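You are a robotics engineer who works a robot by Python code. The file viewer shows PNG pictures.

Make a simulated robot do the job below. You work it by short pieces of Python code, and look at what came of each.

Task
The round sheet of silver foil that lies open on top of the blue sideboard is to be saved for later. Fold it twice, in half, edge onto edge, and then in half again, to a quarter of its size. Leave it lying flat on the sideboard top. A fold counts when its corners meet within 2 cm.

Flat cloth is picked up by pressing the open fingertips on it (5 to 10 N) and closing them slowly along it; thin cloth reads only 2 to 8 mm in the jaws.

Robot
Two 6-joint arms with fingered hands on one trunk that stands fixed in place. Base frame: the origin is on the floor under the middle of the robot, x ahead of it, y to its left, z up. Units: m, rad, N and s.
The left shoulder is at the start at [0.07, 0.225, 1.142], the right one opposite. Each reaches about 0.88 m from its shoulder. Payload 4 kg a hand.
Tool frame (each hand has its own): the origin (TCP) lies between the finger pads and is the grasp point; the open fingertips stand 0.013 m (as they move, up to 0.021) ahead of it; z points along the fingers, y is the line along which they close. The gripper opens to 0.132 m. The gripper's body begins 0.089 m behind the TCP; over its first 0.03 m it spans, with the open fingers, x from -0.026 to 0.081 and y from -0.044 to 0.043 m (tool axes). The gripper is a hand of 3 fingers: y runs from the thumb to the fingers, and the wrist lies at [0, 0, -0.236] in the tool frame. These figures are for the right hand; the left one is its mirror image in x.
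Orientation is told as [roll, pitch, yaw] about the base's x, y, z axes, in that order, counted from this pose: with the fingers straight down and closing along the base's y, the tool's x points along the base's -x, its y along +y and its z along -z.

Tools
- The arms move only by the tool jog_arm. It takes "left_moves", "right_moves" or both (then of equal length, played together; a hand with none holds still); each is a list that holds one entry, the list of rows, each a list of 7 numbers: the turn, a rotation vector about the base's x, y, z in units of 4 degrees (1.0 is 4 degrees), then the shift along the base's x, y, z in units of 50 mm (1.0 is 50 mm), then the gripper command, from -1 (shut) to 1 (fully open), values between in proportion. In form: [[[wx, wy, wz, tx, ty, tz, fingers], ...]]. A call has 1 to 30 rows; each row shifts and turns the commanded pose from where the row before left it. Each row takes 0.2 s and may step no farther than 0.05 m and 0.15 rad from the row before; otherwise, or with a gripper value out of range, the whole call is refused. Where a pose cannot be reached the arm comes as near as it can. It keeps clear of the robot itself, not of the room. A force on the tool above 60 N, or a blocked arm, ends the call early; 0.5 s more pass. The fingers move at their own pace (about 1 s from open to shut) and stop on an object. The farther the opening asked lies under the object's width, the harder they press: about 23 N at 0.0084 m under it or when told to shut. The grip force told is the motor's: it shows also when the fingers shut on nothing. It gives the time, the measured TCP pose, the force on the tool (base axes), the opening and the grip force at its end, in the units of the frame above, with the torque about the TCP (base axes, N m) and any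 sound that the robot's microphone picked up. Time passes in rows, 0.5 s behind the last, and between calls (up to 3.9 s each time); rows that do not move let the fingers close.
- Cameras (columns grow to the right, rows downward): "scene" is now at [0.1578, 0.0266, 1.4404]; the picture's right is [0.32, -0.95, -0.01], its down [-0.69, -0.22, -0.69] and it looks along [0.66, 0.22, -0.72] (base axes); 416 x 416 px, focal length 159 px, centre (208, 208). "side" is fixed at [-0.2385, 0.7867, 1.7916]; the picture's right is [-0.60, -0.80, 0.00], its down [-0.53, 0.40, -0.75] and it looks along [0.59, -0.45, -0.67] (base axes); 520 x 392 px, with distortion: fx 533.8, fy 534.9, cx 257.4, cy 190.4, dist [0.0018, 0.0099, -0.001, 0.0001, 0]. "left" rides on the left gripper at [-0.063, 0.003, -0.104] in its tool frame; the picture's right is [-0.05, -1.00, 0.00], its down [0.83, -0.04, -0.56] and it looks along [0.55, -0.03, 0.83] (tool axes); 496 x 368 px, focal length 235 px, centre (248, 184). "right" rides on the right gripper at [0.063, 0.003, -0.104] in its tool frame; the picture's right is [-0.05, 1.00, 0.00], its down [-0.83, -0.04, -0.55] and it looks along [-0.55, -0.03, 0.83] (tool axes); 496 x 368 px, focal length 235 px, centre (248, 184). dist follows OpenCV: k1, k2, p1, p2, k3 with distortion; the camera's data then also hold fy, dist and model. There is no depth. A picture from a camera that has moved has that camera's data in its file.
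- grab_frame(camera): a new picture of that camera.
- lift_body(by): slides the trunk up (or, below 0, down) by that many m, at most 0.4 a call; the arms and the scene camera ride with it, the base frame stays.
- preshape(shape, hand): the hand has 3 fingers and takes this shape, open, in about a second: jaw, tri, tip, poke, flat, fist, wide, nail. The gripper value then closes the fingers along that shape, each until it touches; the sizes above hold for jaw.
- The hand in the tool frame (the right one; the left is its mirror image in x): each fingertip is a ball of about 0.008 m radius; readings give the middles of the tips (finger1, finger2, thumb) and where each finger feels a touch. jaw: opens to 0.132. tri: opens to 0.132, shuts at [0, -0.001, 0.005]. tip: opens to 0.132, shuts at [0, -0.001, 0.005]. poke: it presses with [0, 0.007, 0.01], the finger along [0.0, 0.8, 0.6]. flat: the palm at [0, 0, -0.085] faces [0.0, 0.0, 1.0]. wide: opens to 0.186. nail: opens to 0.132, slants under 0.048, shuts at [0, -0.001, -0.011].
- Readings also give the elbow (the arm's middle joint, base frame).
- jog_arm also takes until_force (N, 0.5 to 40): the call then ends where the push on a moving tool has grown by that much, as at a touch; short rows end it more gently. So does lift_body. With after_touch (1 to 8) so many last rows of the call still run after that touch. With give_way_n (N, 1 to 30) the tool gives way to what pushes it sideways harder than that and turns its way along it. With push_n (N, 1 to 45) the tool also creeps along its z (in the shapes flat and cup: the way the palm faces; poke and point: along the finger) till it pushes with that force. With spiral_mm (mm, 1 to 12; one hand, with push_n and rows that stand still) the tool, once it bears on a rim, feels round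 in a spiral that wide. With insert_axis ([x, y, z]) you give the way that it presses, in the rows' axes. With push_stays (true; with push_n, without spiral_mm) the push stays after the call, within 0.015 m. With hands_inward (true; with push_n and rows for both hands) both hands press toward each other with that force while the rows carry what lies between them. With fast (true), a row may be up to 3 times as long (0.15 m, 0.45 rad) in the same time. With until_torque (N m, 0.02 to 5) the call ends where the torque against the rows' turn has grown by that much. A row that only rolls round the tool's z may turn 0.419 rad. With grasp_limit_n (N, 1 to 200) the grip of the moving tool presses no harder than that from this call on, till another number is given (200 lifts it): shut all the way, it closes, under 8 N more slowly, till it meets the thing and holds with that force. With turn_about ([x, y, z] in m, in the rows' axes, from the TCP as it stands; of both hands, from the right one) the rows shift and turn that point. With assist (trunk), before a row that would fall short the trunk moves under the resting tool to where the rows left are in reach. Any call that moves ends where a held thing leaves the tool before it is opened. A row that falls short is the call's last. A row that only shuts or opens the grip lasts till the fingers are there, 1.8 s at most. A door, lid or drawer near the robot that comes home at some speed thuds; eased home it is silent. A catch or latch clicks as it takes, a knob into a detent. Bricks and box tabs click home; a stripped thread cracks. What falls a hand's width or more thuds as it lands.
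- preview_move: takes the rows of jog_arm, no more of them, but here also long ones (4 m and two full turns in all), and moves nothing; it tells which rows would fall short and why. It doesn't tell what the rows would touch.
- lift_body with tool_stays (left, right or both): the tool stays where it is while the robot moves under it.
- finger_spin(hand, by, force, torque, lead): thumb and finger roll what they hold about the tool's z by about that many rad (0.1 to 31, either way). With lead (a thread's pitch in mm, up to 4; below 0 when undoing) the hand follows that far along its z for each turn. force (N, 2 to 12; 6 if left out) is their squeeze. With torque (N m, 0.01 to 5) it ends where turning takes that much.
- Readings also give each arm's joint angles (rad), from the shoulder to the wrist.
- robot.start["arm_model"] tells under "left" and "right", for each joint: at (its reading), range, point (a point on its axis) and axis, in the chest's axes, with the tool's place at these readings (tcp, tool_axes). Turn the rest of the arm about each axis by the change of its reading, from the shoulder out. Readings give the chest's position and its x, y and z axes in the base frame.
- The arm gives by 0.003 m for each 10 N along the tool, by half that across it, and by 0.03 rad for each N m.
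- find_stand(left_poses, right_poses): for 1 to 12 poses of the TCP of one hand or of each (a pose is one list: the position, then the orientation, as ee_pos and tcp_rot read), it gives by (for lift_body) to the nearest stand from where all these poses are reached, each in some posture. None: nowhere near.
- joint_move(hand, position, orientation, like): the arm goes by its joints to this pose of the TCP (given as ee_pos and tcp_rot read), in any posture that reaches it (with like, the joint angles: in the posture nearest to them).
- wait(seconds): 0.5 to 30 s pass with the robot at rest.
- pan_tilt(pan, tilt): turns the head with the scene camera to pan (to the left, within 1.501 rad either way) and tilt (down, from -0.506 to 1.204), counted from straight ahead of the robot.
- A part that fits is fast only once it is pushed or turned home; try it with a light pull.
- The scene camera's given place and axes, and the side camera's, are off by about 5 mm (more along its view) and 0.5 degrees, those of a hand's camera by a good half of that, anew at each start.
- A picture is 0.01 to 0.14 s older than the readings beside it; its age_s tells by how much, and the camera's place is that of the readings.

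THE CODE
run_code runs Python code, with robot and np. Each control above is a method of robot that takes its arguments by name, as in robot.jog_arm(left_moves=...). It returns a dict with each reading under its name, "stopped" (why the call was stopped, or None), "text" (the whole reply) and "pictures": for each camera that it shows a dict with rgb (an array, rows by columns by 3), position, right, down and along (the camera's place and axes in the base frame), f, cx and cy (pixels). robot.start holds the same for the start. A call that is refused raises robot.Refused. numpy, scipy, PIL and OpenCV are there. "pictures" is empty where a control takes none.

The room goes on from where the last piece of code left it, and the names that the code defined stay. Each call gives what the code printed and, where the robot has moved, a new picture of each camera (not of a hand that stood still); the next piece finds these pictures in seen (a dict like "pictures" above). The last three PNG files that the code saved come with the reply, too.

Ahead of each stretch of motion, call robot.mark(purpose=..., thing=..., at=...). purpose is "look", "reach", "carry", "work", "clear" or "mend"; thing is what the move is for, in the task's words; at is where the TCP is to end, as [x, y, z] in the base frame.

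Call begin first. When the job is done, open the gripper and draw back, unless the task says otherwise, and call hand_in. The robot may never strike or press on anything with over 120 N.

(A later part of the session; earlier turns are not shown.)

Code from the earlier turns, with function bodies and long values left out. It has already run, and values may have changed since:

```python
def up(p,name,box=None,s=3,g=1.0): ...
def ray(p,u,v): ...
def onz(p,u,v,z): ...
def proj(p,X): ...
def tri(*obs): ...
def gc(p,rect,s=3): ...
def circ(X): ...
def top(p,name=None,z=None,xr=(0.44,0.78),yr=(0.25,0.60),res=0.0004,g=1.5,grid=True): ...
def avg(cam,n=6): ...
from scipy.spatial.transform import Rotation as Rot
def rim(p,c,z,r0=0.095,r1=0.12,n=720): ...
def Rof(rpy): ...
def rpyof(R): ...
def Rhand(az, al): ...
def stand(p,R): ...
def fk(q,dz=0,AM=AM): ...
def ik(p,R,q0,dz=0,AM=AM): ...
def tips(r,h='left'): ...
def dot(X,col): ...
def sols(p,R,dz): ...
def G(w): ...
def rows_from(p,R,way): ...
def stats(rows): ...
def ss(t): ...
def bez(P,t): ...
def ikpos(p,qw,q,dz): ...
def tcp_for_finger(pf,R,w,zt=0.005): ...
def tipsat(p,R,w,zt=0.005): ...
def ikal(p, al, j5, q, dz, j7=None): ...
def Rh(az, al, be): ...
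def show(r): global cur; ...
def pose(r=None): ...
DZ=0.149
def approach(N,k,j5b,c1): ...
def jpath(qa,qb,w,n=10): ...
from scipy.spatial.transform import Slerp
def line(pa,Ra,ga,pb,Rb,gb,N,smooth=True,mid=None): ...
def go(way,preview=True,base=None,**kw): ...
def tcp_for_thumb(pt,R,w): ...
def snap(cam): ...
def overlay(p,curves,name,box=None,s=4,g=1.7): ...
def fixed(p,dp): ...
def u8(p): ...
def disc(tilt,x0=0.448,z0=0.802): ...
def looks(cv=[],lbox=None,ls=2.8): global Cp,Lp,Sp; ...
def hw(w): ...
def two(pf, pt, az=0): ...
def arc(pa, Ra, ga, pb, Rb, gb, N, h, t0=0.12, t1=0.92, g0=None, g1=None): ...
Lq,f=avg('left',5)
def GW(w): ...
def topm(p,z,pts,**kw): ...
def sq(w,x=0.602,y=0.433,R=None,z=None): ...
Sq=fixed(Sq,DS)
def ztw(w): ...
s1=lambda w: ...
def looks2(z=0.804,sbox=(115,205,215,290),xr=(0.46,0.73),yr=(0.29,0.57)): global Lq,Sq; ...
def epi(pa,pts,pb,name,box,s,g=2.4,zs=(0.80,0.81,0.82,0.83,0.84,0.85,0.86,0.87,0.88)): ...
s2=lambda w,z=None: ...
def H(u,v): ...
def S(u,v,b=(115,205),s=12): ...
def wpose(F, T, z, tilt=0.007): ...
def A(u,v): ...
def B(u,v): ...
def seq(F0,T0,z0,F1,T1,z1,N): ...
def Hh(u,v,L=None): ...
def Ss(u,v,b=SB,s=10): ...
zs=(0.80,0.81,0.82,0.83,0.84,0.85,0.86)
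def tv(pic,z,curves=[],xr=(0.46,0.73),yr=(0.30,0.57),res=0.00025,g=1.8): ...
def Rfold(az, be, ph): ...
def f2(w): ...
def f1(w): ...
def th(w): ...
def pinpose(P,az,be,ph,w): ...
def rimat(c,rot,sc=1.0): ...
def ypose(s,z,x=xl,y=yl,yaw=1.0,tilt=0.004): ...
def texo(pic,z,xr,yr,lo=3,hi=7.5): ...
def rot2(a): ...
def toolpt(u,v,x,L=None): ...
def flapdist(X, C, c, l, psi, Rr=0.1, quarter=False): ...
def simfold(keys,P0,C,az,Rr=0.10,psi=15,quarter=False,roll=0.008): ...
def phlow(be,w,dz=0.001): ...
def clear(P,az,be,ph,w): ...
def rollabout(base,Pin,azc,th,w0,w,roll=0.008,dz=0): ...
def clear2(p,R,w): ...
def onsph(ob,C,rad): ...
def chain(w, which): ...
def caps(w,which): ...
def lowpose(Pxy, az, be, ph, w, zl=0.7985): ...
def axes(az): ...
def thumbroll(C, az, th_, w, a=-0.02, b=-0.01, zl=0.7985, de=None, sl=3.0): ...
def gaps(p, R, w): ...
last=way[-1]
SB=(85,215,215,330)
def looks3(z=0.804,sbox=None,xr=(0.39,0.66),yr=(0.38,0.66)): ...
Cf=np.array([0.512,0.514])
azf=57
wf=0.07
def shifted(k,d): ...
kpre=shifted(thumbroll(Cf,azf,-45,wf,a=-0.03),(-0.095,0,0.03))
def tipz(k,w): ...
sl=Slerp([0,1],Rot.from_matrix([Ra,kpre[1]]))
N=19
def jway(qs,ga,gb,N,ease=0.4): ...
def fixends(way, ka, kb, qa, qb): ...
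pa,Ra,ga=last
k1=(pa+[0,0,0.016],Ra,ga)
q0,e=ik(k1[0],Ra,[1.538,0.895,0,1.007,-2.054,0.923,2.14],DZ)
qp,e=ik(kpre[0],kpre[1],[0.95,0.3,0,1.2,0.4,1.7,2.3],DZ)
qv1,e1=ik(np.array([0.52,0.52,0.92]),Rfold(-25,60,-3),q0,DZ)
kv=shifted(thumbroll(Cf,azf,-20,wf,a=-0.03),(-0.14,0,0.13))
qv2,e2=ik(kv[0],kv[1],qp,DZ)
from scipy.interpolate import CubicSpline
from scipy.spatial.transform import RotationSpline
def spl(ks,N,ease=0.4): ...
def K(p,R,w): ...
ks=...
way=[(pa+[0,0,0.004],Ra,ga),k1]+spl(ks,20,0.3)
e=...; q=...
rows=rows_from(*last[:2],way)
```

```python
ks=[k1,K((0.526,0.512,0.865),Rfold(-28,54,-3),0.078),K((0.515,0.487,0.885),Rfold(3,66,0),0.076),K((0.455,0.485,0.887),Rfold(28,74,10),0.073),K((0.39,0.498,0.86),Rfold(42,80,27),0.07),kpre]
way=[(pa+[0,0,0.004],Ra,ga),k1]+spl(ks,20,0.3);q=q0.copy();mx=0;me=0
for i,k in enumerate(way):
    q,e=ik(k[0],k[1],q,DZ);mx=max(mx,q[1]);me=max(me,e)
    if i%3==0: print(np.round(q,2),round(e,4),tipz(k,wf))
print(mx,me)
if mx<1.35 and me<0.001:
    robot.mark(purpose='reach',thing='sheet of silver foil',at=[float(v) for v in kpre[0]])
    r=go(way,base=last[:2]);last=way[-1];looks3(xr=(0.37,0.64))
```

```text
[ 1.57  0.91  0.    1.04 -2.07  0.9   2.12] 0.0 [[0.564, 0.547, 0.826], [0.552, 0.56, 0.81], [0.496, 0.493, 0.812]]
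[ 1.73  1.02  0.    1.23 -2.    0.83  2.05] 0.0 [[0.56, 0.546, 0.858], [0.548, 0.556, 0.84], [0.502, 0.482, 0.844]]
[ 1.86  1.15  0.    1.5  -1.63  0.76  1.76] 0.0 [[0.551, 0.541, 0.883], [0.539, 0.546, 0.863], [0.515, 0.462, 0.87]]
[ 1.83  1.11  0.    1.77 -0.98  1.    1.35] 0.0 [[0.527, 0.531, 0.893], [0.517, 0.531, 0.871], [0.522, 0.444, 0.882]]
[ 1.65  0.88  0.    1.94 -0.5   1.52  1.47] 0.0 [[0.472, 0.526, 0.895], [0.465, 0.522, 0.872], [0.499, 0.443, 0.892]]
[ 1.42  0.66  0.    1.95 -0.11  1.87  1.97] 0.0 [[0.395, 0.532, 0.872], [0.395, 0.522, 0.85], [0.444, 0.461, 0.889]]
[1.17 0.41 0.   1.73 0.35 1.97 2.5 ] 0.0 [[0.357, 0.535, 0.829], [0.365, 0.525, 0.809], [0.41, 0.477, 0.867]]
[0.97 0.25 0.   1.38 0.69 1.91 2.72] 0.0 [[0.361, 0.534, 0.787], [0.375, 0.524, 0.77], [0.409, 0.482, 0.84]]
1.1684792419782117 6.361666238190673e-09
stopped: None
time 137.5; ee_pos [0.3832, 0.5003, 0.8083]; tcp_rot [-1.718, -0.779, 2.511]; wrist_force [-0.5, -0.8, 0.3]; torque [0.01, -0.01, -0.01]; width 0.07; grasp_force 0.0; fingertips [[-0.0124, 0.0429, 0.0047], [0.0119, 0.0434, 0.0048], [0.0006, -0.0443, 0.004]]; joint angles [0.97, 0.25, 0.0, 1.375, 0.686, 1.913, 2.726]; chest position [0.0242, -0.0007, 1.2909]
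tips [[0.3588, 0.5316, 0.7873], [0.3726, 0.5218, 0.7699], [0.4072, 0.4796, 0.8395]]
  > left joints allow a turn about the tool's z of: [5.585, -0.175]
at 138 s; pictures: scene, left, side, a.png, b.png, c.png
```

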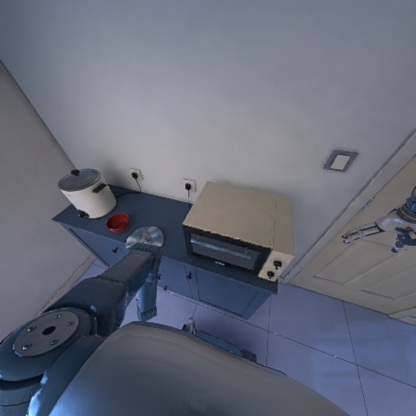

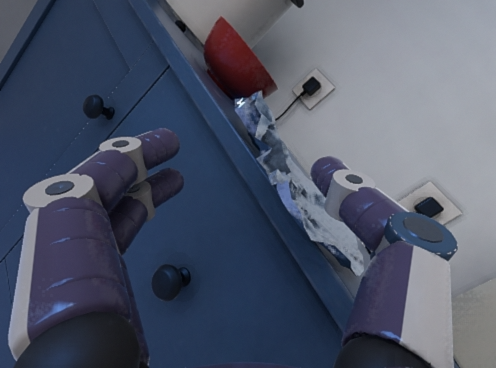

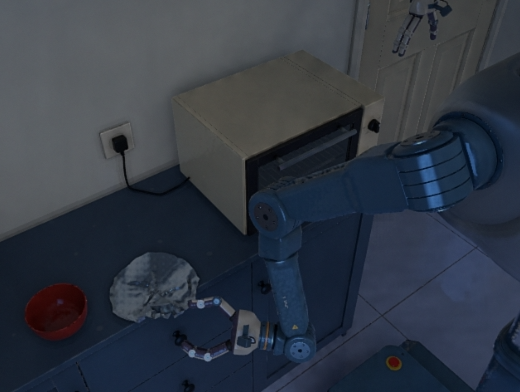

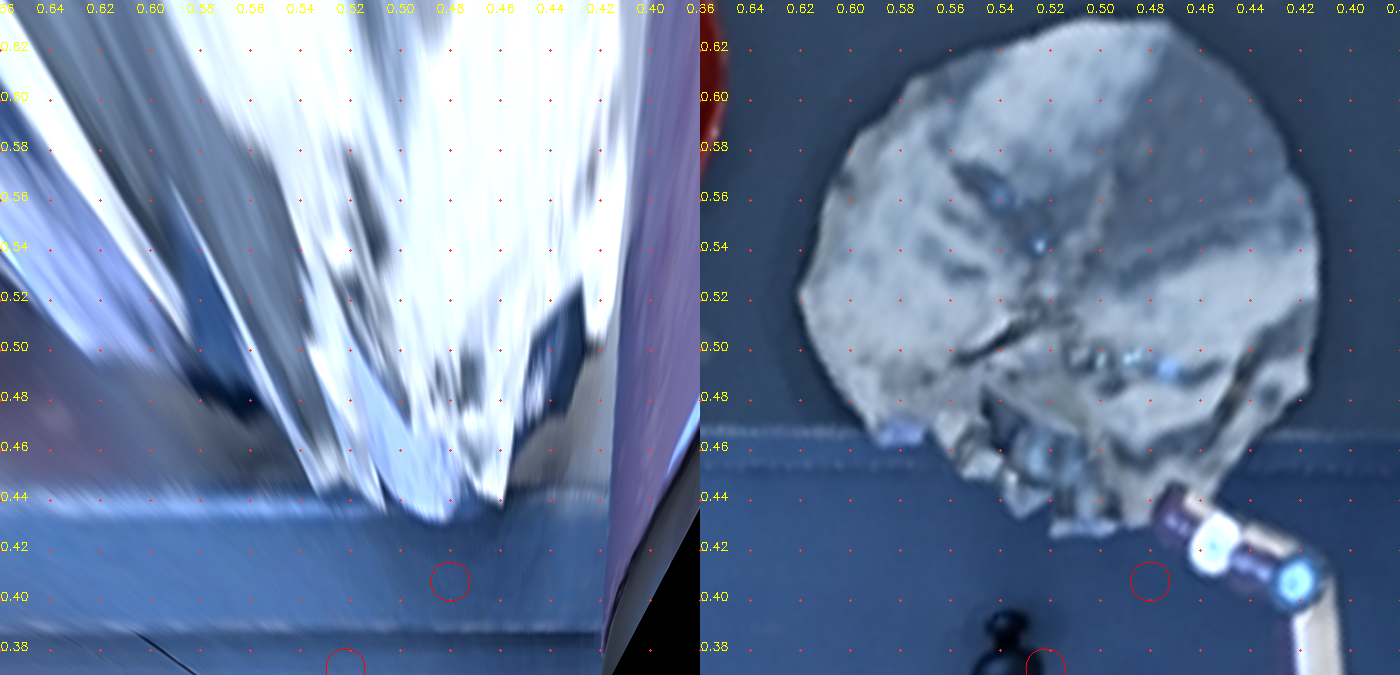

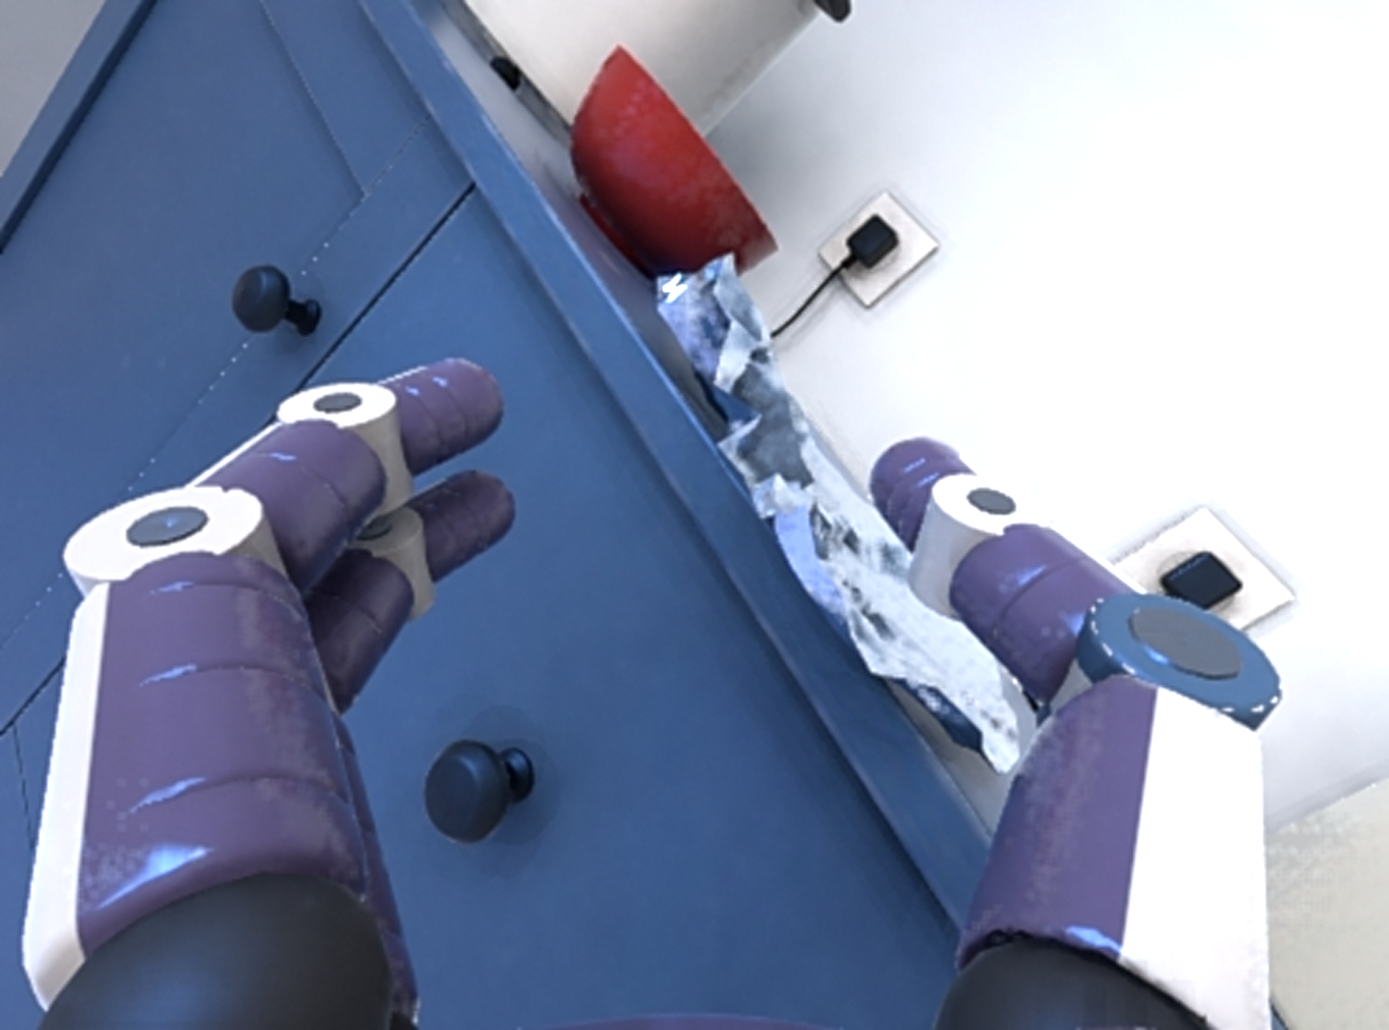

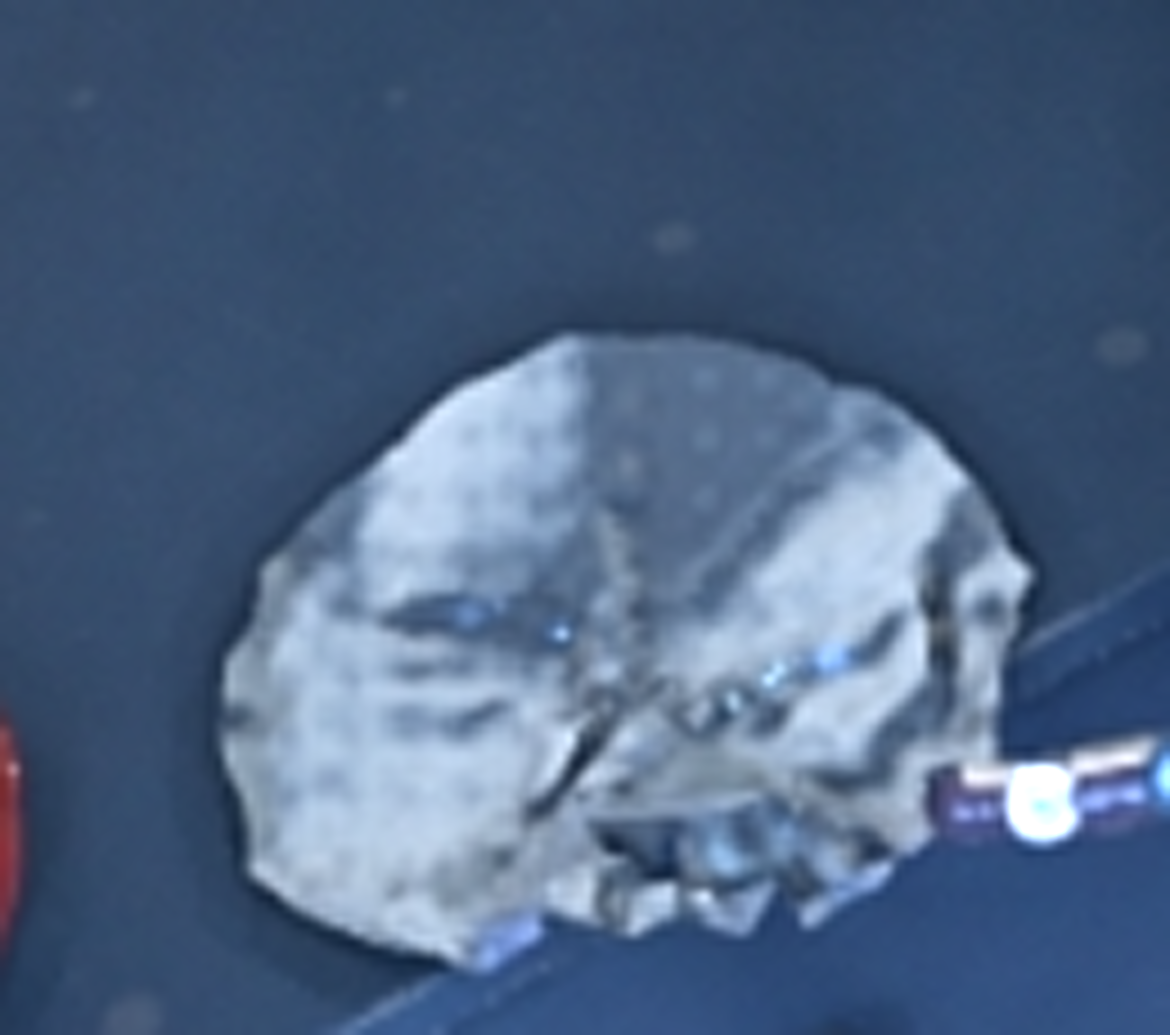

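```python
def Ss(u,v,b=None,s=None):
    b=b or SB;s=s or 1200//(b[2]-b[0]);return (Sq,(u+.5)/s+b[0]-.5,(v+.5)/s+b[1]-.5)
for n,a,b in [('163',(657,280),(478,970)),('180',(732,257),(630,935)),('225',(762,517),(805,925)),('spike',(718,442),(745,935)),('255',(870,672),(990,770)),('287',(1003,772),(1033,578))]:
    X,e=tri(Hh(*a),Ss(*b));print(n,np.round(X,3),np.round(e,4))
edge=np.array([[0.47,y,0.80] for y in np.linspace(0.38,0.7,40)]);edge2=edge-[0,0,0.022]
overlay(Lq,[(edge,(255,255,0)),(edge2,(0,255,0)),(np.array([[0.512,0.514,0.806]]),(255,0,0))],'a.png',box=(170,40,420,330),s=4,g=1.5)
for th_,w in ((-45,0.07),(-30,0.07),(-20,0.07),(-12,0.07),(0,0.068),(10,0.064),(20,0.06)):
    k=thumbroll(Cf,azf,th_,w,a=-0.03);print(th_,tipz(k,w),gaps(*k[:2],w))
```

```text
163 [0.451 0.594 0.819] [0.0024 0.0024]
180 [0.425 0.564 0.84 ] [0. 0.]
225 [0.434 0.512 0.801] [0.0074 0.0074]
spike [0.434 0.531 0.806] [0.002 0.002]
255 [0.439 0.459 0.804] [0.0001 0.0001]
287 [0.48  0.42  0.809] [0.0007 0.0007]
-45 [[0.456, 0.534, 0.757], [0.47, 0.524, 0.74], [0.504, 0.482, 0.81]] ([0.006, -0.008, -0.002, 0.012, 0.067, 0.053], 0.137)
-30 [[0.448, 0.54, 0.776], [0.457, 0.533, 0.755], [0.505, 0.482, 0.809]] ([0.015, 0.005, -0.0, 0.02, 0.07, 0.063], 0.147)
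-20 [[0.445, 0.543, 0.788], [0.451, 0.538, 0.766], [0.505, 0.482, 0.807]] ([0.018, 0.012, 0.0, 0.024, 0.07, 0.067], 0.152)
-12 [[0.444, 0.545, 0.8], [0.447, 0.541, 0.776], [0.505, 0.482, 0.807]] ([0.019, 0.016, 0.001, 0.028, 0.071, 0.07], 0.155)
0 [[0.447, 0.545, 0.818], [0.446, 0.544, 0.794], [0.505, 0.482, 0.807]] ([0.022, 0.016, 0.003, 0.033, 0.072, 0.072], 0.158)
10 [[0.455, 0.542, 0.832], [0.451, 0.543, 0.808], [0.505, 0.482, 0.807]] ([0.027, 0.014, 0.004, 0.038, 0.073, 0.075], 0.16)
20 [[0.464, 0.538, 0.843], [0.456, 0.542, 0.821], [0.504, 0.482, 0.808]] ([0.036, 0.017, 0.006, 0.041, 0.074, 0.078], 0.152)
at 138 s; pictures: a.png
```

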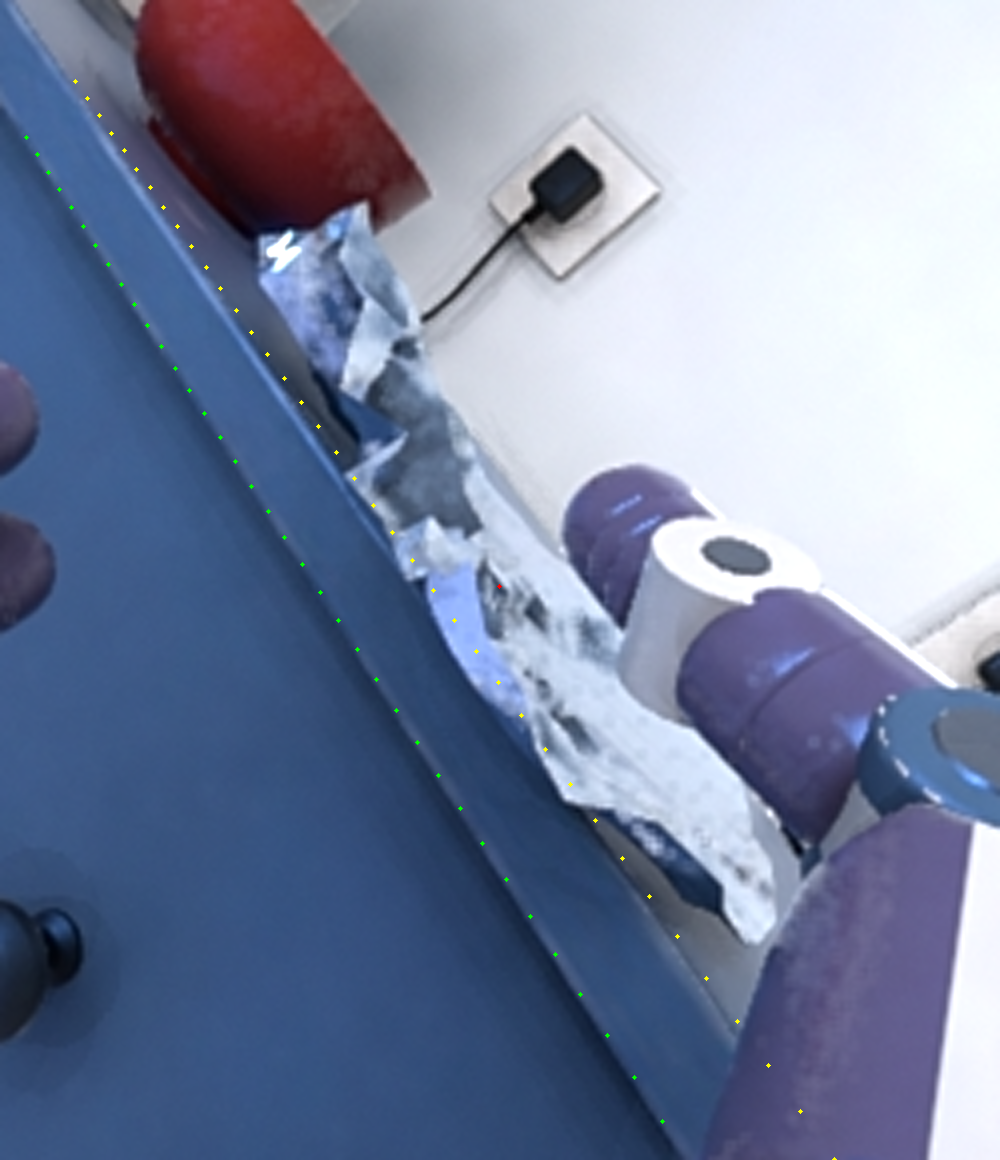

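```python
Cf=np.array([0.512,0.516])
def TR(th_,w,d=(0,0,0),**kw): return shifted(thumbroll(Cf,azf,th_,w,a=-0.03,**kw),d)
way=[TR(-45,0.07,(dx,0,0.029)) for dx in (-0.088,-0.074,-0.058,-0.043,-0.029)]+[TR(-42,0.07,(-0.018,0,0.027)),TR(-38,0.07,(-0.010,0,0.022)),TR(-33,0.07,(-0.004,0,0.016)),TR(-28,0.07,(-0.001,0,0.010)),TR(-24,0.07,(0,0,0.005)),TR(-21,0.07,(0,0,0.002)),TR(-19,0.069,(0,0,0.0005))]
for k in way[3:]: print(gaps(*k[:2],0.07)[0],tipz(k,0.07)[0])
way+=[way[-1]]*2
robot.mark(purpose='reach',thing='sheet of silver foil',at=[float(v) for v in way[-1][0]])
r=go(way,base=last[:2]);last=way[-1];looks3(xr=(0.37,0.64))
```

```text
[0.049, 0.035, 0.05, 0.056, 0.119, 0.096] [0.413, 0.536, 0.786]
[0.035, 0.021, 0.04, 0.043, 0.107, 0.082] [0.427, 0.536, 0.786]
[0.026, 0.013, 0.031, 0.033, 0.098, 0.073] [0.436, 0.537, 0.788]
[0.021, 0.009, 0.023, 0.026, 0.089, 0.068] [0.442, 0.539, 0.788]
[0.017, 0.007, 0.015, 0.022, 0.082, 0.065] [0.445, 0.541, 0.788]
[0.017, 0.008, 0.009, 0.022, 0.077, 0.065] [0.446, 0.543, 0.788]
[0.017, 0.009, 0.004, 0.022, 0.074, 0.066] [0.446, 0.544, 0.789]
[0.018, 0.011, 0.001, 0.024, 0.071, 0.067] [0.445, 0.545, 0.789]
[0.017, 0.011, 0.001, 0.025, 0.07, 0.068] [0.445, 0.546, 0.79]
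stopped: None
time 140.4; ee_pos [0.4722, 0.5102, 0.7938]; tcp_rot [-1.632, -1.232, 2.407]; wrist_force [-0.5, 0.0, 4.5]; torque [-0.21, -0.03, -0.02]; width 0.0692; grasp_force 0.0; fingertips [[-0.0124, 0.0429, 0.0047], [0.0119, 0.0434, 0.0048], [0.0006, -0.0443, 0.004]]; joint angles [1.047, 0.265, 0.0, 1.239, 0.553, 1.686, 2.129]; chest position [0.0254, -0.0003, 1.292]
tips [[0.4443, 0.5453, 0.7914], [0.45, 0.5403, 0.7683], [0.5043, 0.4829, 0.808]]
  > left_mean force: [-0.93, 0.15, 3.26]
  > left_touch: [-, -, [0.0101, -0.0503, -0.0583]]
  > left joints allow a turn about the tool's z of: [5.061, -0.873]
at 140 s; pictures: scene, left, side, a.png, b.png, c.png
```

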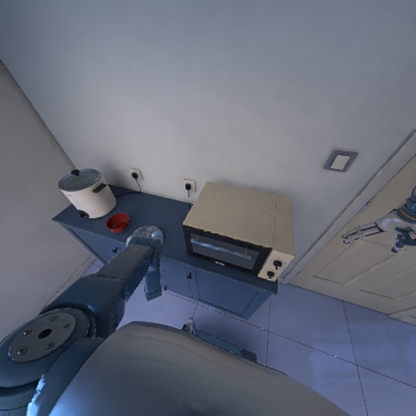

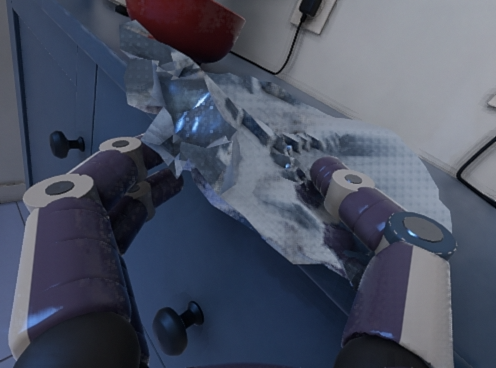

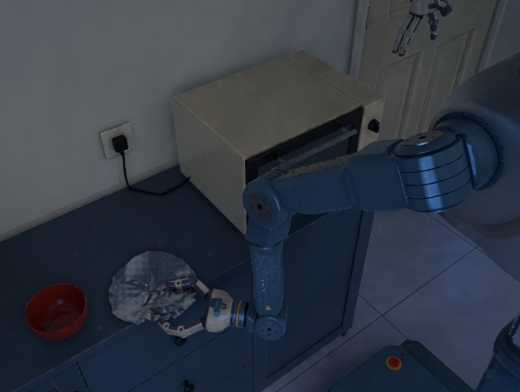

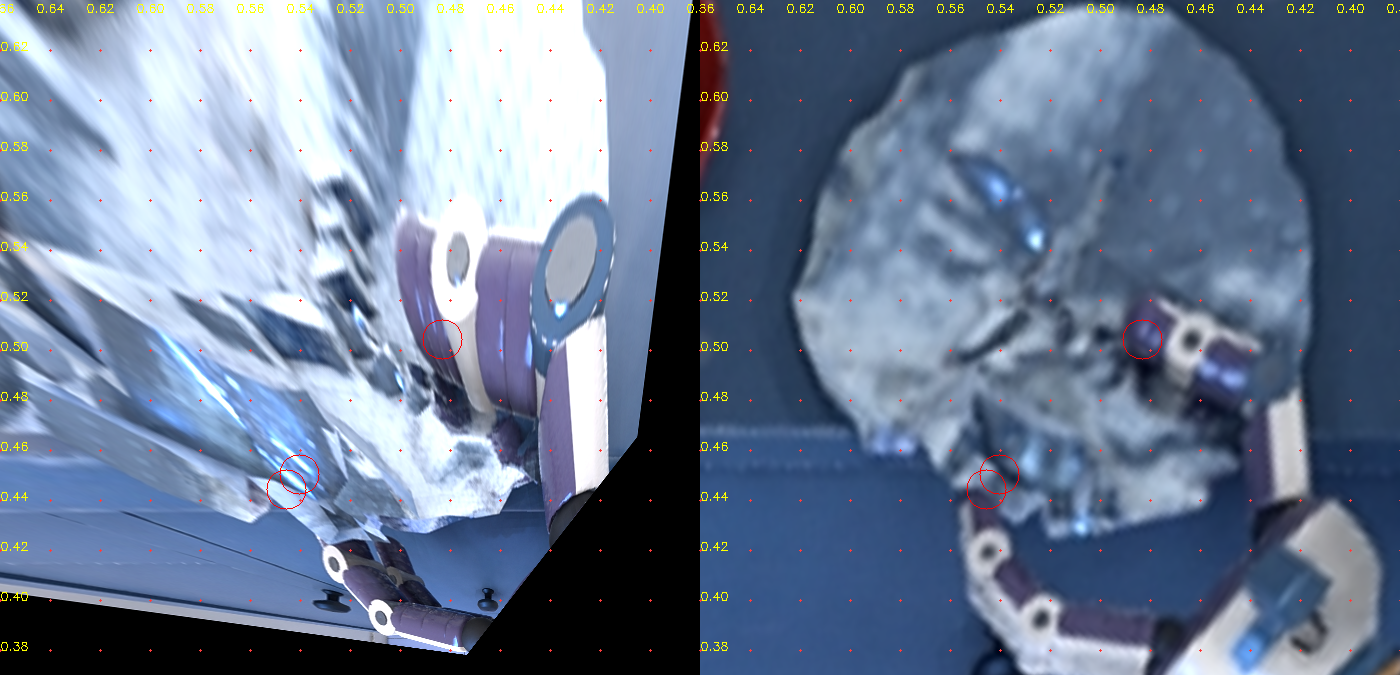

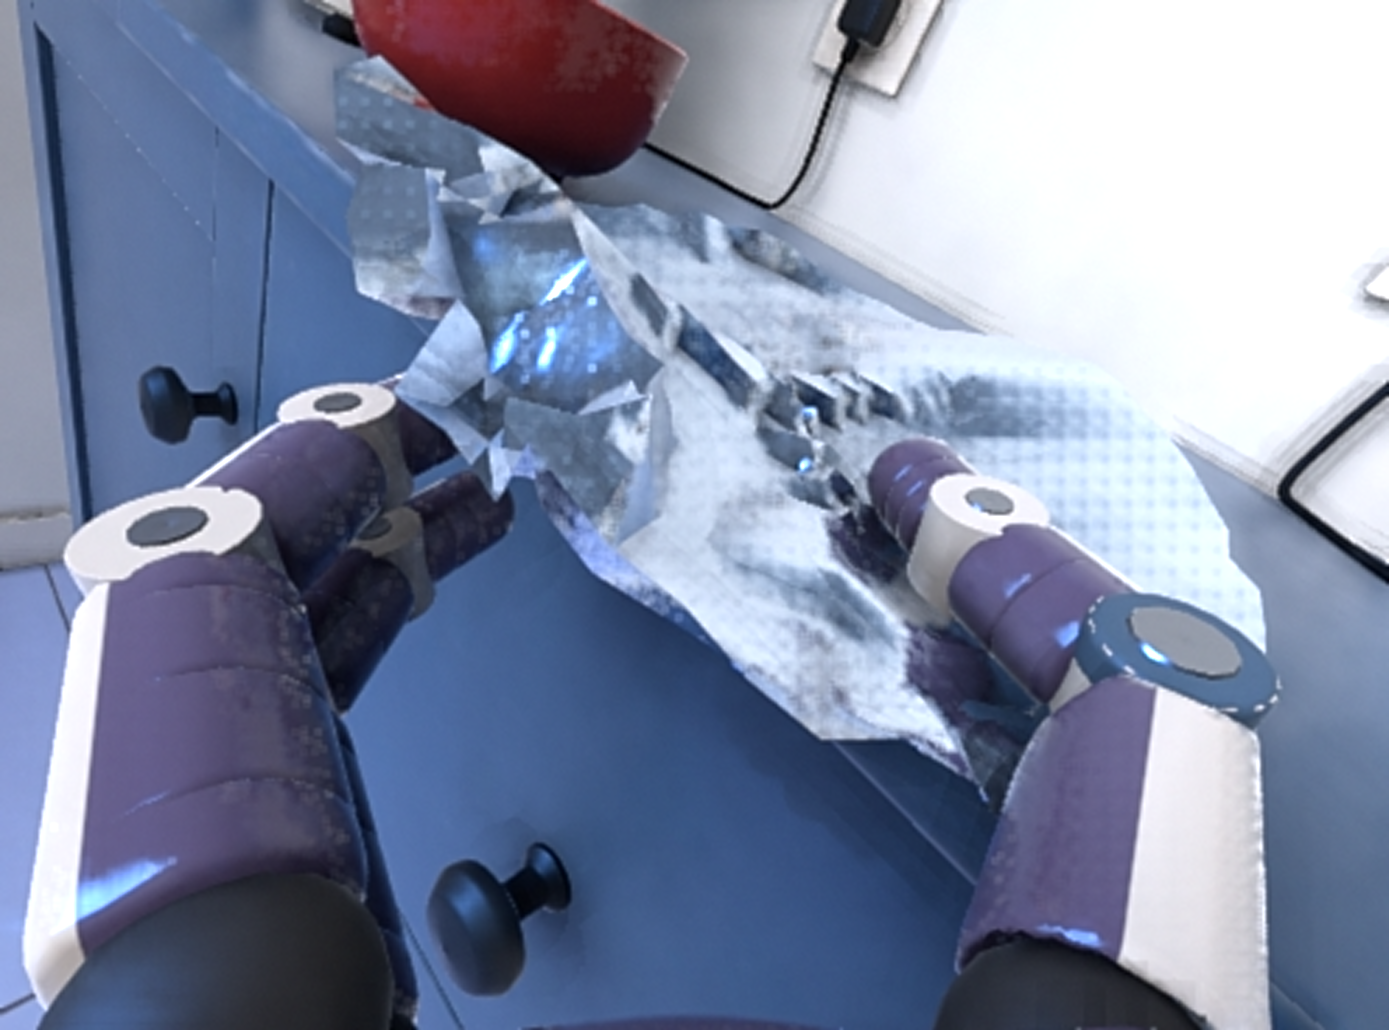

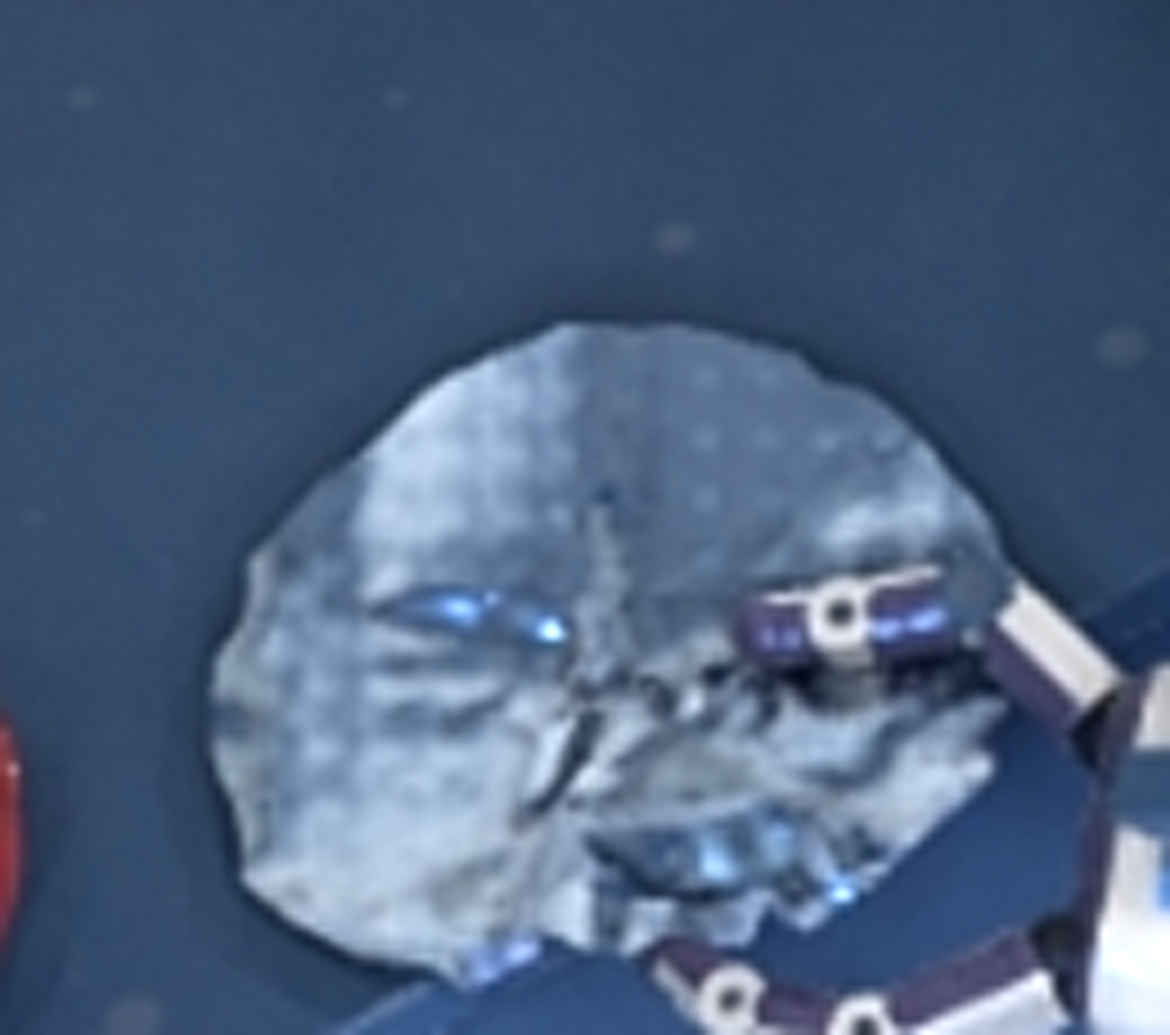

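```python
wf=0.051
def TB(th_,w,b=None,d=(0,0,0),zl=0.799):
    b=0.007-0.0125*np.radians(max(th_+10,0)) if b is None else b
    return shifted(thumbroll(Cf,azf,th_,w,a=-0.028,b=b,zl=zl,de=21),d)
way=[TR(-21,0.069,(0,0,0.005)),TB(-25,0.064,-0.005,(0,0,0.008)),TB(-26,0.057,0.002,(0,0,0.008)),TB(-24,0.052,0.006,(0,0,0.005)),TB(-20,wf,0.007,(0,0,0.002))]
way+=[TB(t,wf) for t in (-15,-9,-3,3,10,17,24,31,38,45)]
for k in way[:11]: w=(k[2]+1)*0.093;print(gaps(*k[:2],w)[0],tipz(k,w))
rows=rows_from(*last[:2],way);print(stats(rows))
```

```text
[0.017, 0.01, 0.004, 0.024, 0.073, 0.067] [[0.446, 0.545, 0.792], [0.453, 0.539, 0.77], [0.505, 0.484, 0.812]]
[0.007, -0.001, 0.01, 0.032, 0.08, 0.077] [[0.456, 0.552, 0.795], [0.463, 0.546, 0.773], [0.501, 0.488, 0.817]]
[0.009, 0.001, 0.012, 0.035, 0.083, 0.081] [[0.454, 0.551, 0.795], [0.462, 0.544, 0.774], [0.495, 0.492, 0.816]]
[0.01, 0.003, 0.013, 0.038, 0.083, 0.084] [[0.452, 0.55, 0.796], [0.46, 0.543, 0.774], [0.492, 0.494, 0.813]]
[0.011, 0.005, 0.013, 0.041, 0.082, 0.086] [[0.452, 0.55, 0.798], [0.458, 0.545, 0.775], [0.491, 0.495, 0.809]]
[0.012, 0.007, 0.013, 0.043, 0.081, 0.088] [[0.451, 0.551, 0.801], [0.456, 0.546, 0.778], [0.491, 0.495, 0.807]]
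[0.013, 0.009, 0.013, 0.046, 0.081, 0.09] [[0.451, 0.551, 0.808], [0.454, 0.548, 0.784], [0.491, 0.495, 0.807]]
[0.015, 0.009, 0.013, 0.047, 0.08, 0.089] [[0.453, 0.55, 0.815], [0.454, 0.548, 0.791], [0.493, 0.494, 0.807]]
[0.018, 0.009, 0.012, 0.048, 0.08, 0.089] [[0.456, 0.549, 0.822], [0.454, 0.549, 0.798], [0.494, 0.493, 0.808]]
[0.024, 0.009, 0.012, 0.05, 0.079, 0.089] [[0.459, 0.547, 0.829], [0.455, 0.549, 0.806], [0.495, 0.492, 0.808]]
[0.03, 0.012, 0.012, 0.05, 0.078, 0.088] [[0.463, 0.545, 0.837], [0.457, 0.548, 0.814], [0.496, 0.492, 0.809]]
n 15 max turn 0.158 max step 0.0079
at 140 s; pictures: none, as the robot has not moved
```

```python
way=[TR(-21,0.069,(0,0,0.005)),shifted(thumbroll(Cf,azf,-23,0.064,a=-0.029,b=-0.004,zl=0.799,de=17),(-0.003,0,0.008)),TB(-24,0.057,0.002,(-0.005,0,0.008)),TB(-22,0.052,0.006,(-0.002,0,0.005)),TB(-19,wf,0.007,(-0.0005,0,0.002))]
way+=[TB(t,wf) for t in (-15,-9,-3,3,10,17,24,31,38,45)]
print([gaps(*k[:2],(k[2]+1)*0.093)[0][1] for k in way[:8]])
robot.mark(purpose='work',thing='sheet of silver foil',at=[float(v) for v in way[-1][0]])
r=go(way,base=last[:2]);last=way[-1];looks3(xr=(0.37,0.64))
```

```text
[0.01, 0.009, 0.007, 0.006, 0.006, 0.007, 0.009, 0.009]
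stopped: None
time 143.8; ee_pos [0.4859, 0.5088, 0.834]; tcp_rot [1.134, -0.788, -0.524]; wrist_force [-0.5, -0.4, 0.6]; torque [0.0, -0.02, -0.01]; width 0.0508; grasp_force 0.0; fingertips [[-0.0117, 0.0328, 0.0055], [0.0124, 0.033, 0.0049], [-0.0002, -0.0334, 0.0051]]; joint angles [1.442, 0.454, 0.0, 1.712, 0.243, 1.515, 0.97]; chest position [0.0249, 0.0001, 1.292]
tips [[0.4857, 0.5307, 0.8616], [0.4705, 0.539, 0.8448], [0.5012, 0.489, 0.8113]]
  > left joints allow a turn about the tool's z of: [3.84, -1.92]
at 144 s; pictures: scene, left, side, a.png, b.png, c.png
```

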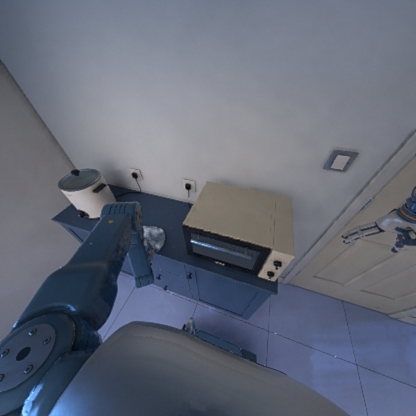

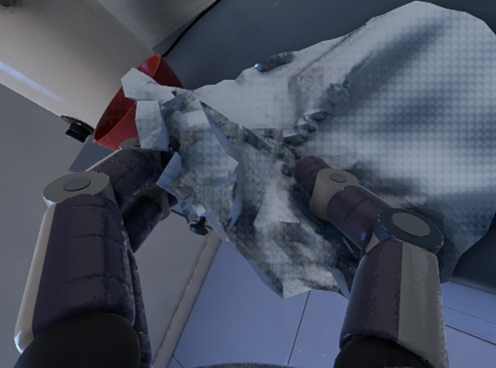

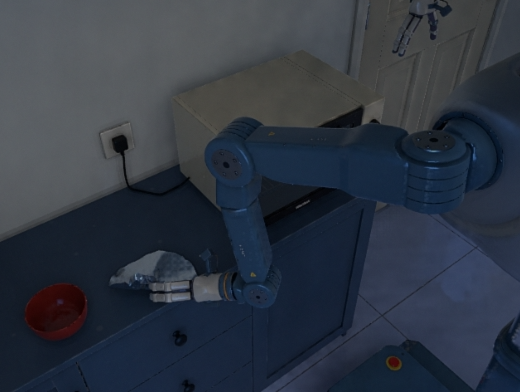

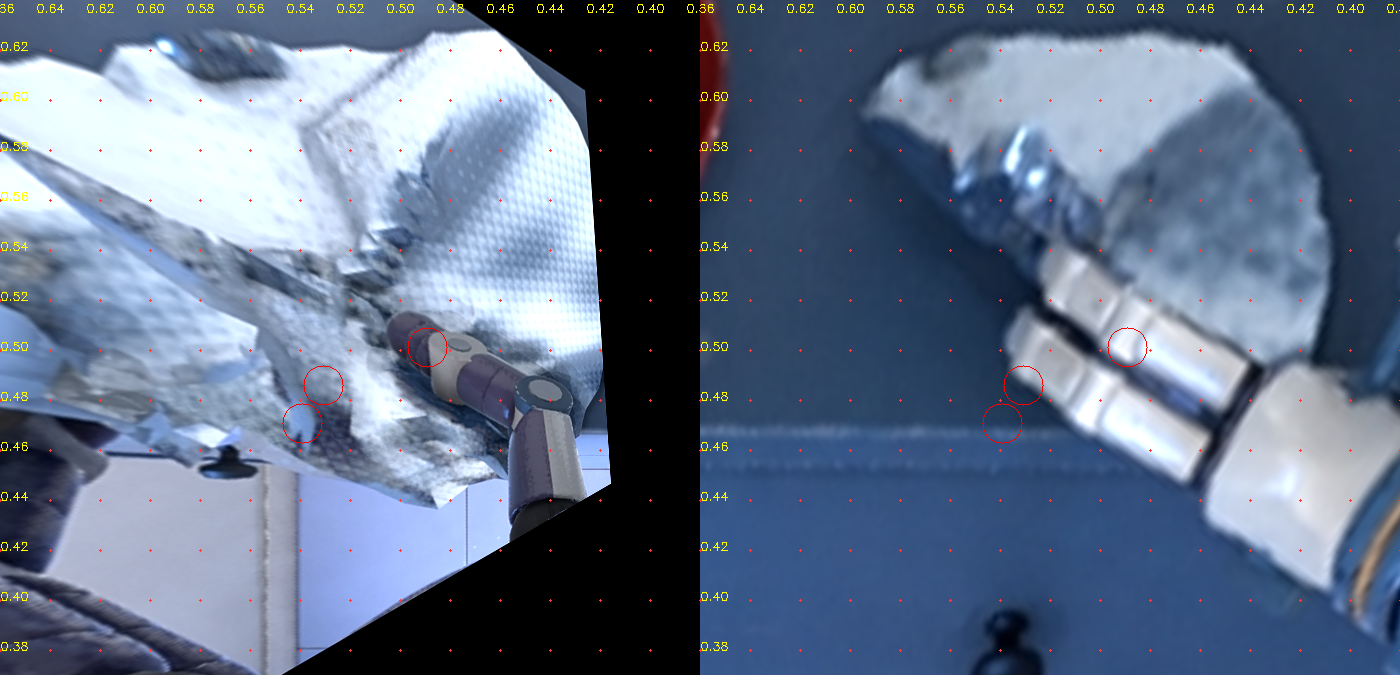

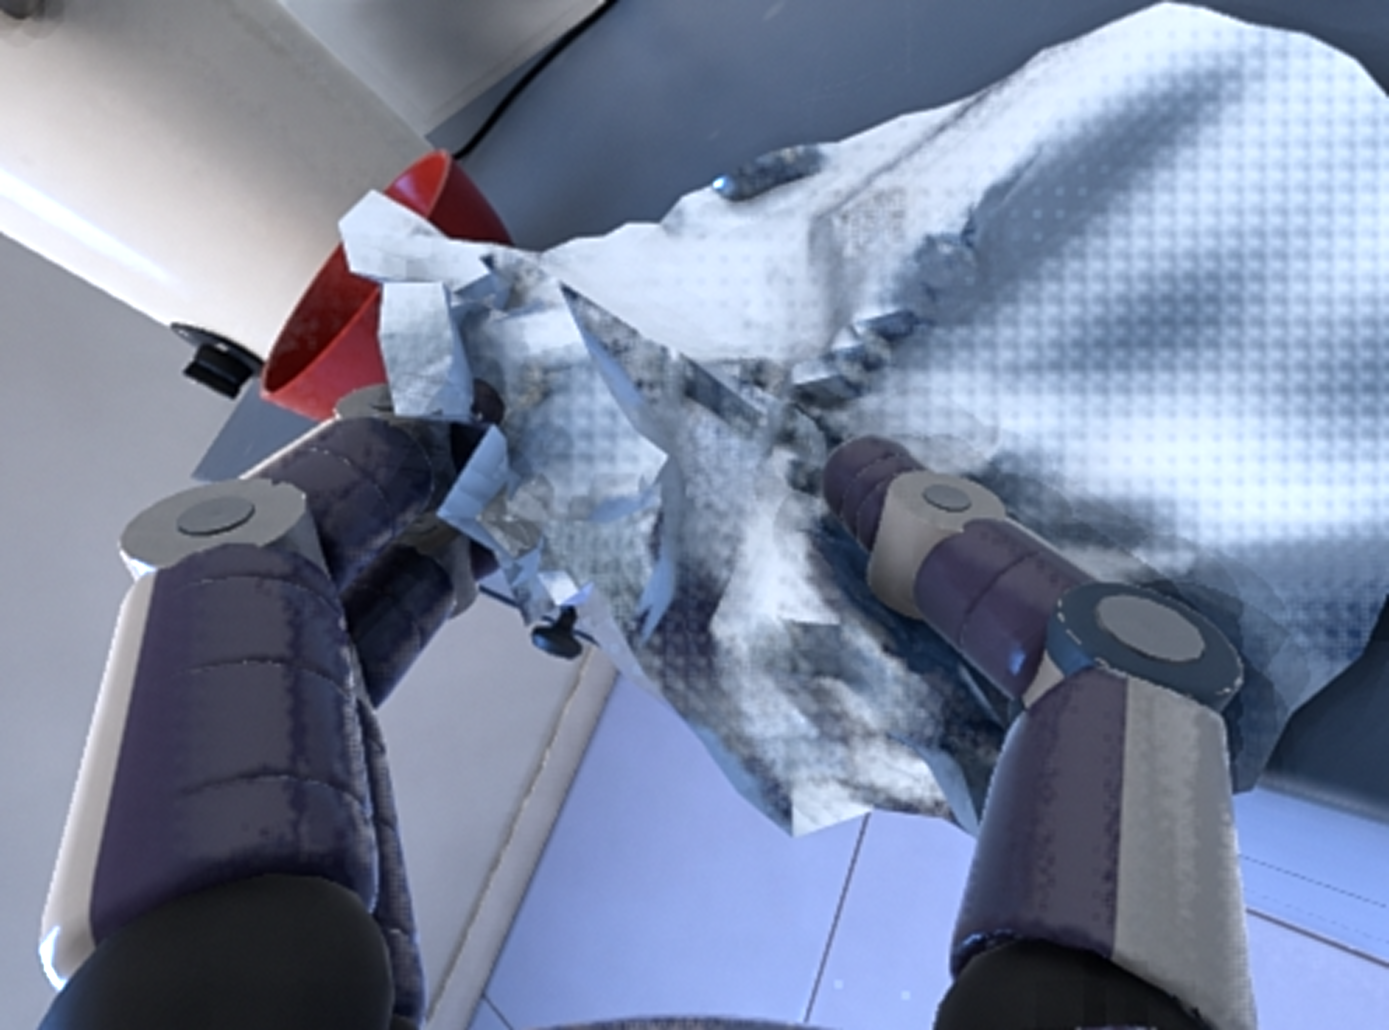

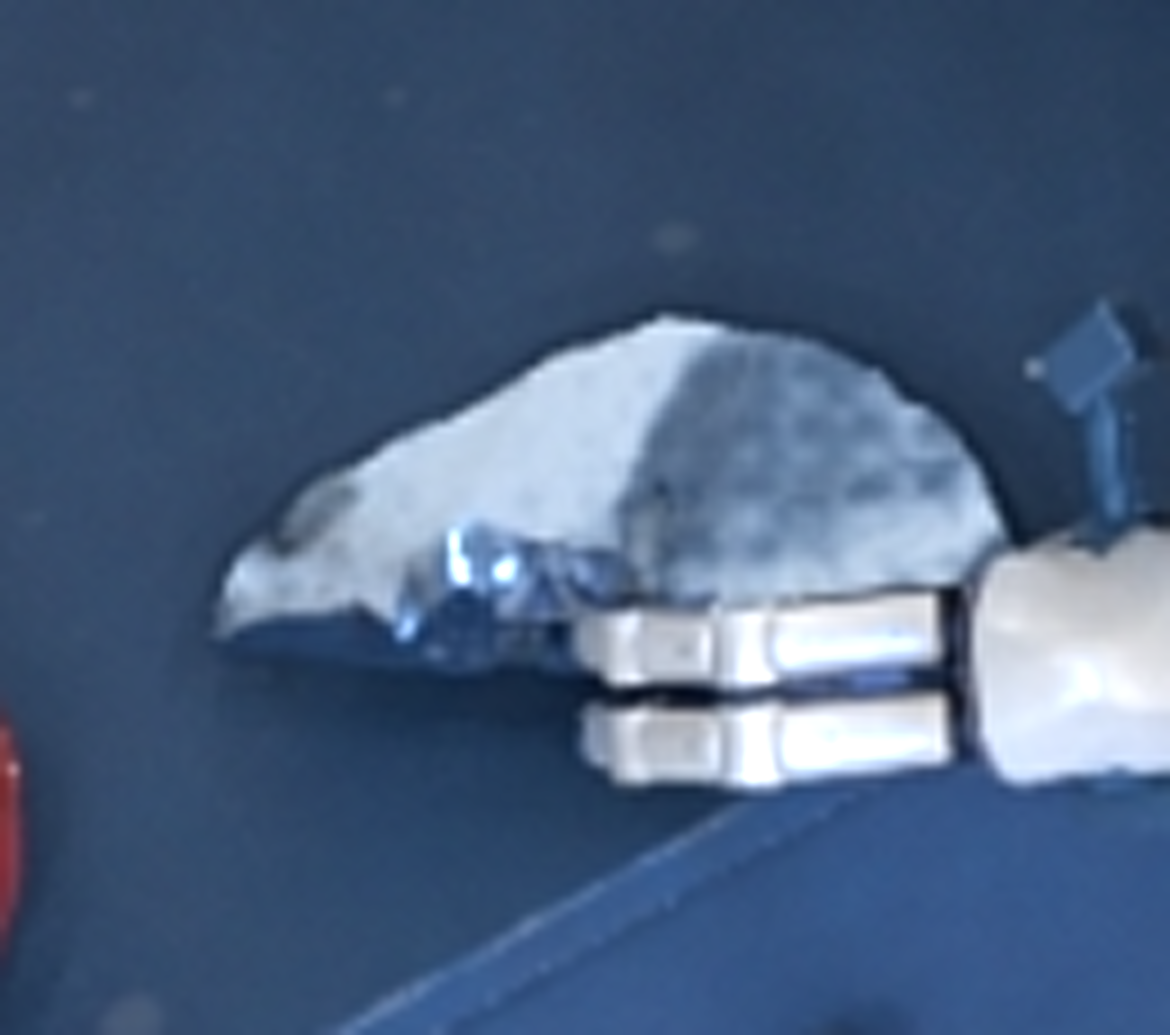

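```python
Cm=onz(*Hh(800,405),0.812);print(Cm,Lq['position']);c_,l_=axes(azf)
for n,uv,rad in [('11',(1165,3),0.106),('35',(1040,50),0.105),('50',(950,102),0.105),('65',(820,145),0.104),('80',(715,183),0.103),('90',(662,223),0.103),('100',(620,225),0.104),('110',(540,253),0.104),('180',(372,190),0.098),('255',(793,835),0.098),('225',(575,600),0.095)]:
    for X in onsph(Hh(*uv),Cm,rad): print(n,X,'along %.3f left %.3f'%((X-Cm)@c_,(X-Cm)@l_),end=' | ')
    print()
print(tri(Hh(1165,3),Ss(668,316)),tri(Hh(820,145),Ss(355,485)),tri(Hh(715,183),Ss(275,535)))
pts=[(1165,3),(820,145),(715,183),(662,223),(620,225),(540,253)]
epi(Lq,[Hh(*p)[1:] for p in pts],Sq,'c.png',np.array(SB),9,zs=zs+(0.87,0.88))
Cq,f=avg('scene',5);up(Cq,'a.png',box=(120,205,190,265),s=16,g=2.0)
```

```text
[0.51857893 0.51156259 0.812     ] [0.4493 0.423  0.9118]
11 [0.499 0.434 0.881] along -0.076 left -0.026 | 11 [0.61  0.458 0.814] along 0.005 left -0.106 | 
35 [0.495 0.439 0.884] along -0.074 left -0.020 | 35 [0.62  0.485 0.808] along 0.033 left -0.100 | 
50 [0.49  0.443 0.886] along -0.073 left -0.013 | 50 [0.623 0.51  0.802] along 0.056 left -0.088 | 
65 [0.486 0.45  0.889] along -0.069 left -0.006 | 65 [0.616 0.547 0.807] along 0.083 left -0.062 | 
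80 [0.483 0.456 0.891] along -0.066 left -0.000 | 80 [0.6   0.574 0.818] along 0.097 left -0.034 | 
90 [0.479 0.459 0.892] along -0.066 left 0.005 | 90 [0.586 0.589 0.82 ] along 0.102 left -0.014 | 
100 [0.478 0.461 0.893] along -0.065 left 0.006 | 100 [0.578 0.595 0.829] along 0.102 left -0.004 | 
110 [0.475 0.467 0.895] along -0.061 left 0.012 | 110 [0.555 0.603 0.844] along 0.097 left 0.019 | 
180 [0.484 0.496 0.902] along -0.032 left 0.021 | 180 [0.518 0.567 0.893] along 0.046 left 0.031 | 
255 [0.442 0.461 0.846] along -0.084 left 0.037 | 255 [0.432 0.507 0.766] along -0.051 left 0.070 | 
225 [0.455 0.476 0.873] along -0.064 left 0.034 | 225 [0.466 0.587 0.79 ] along 0.035 left 0.085 | 
(array([0.6052246 , 0.4554069 , 0.81937745]), [0.002244110271376871, 0.002244110271376917]) (array([0.61459799, 0.54510237, 0.80849412]), [6.300513742284475e-05, 6.300513742289018e-05]) (array([0.60052558, 0.57257342, 0.81933132]), [0.0017507581834725898, 0.001750758183472571])
at 144 s; pictures: c.png, a.png
```

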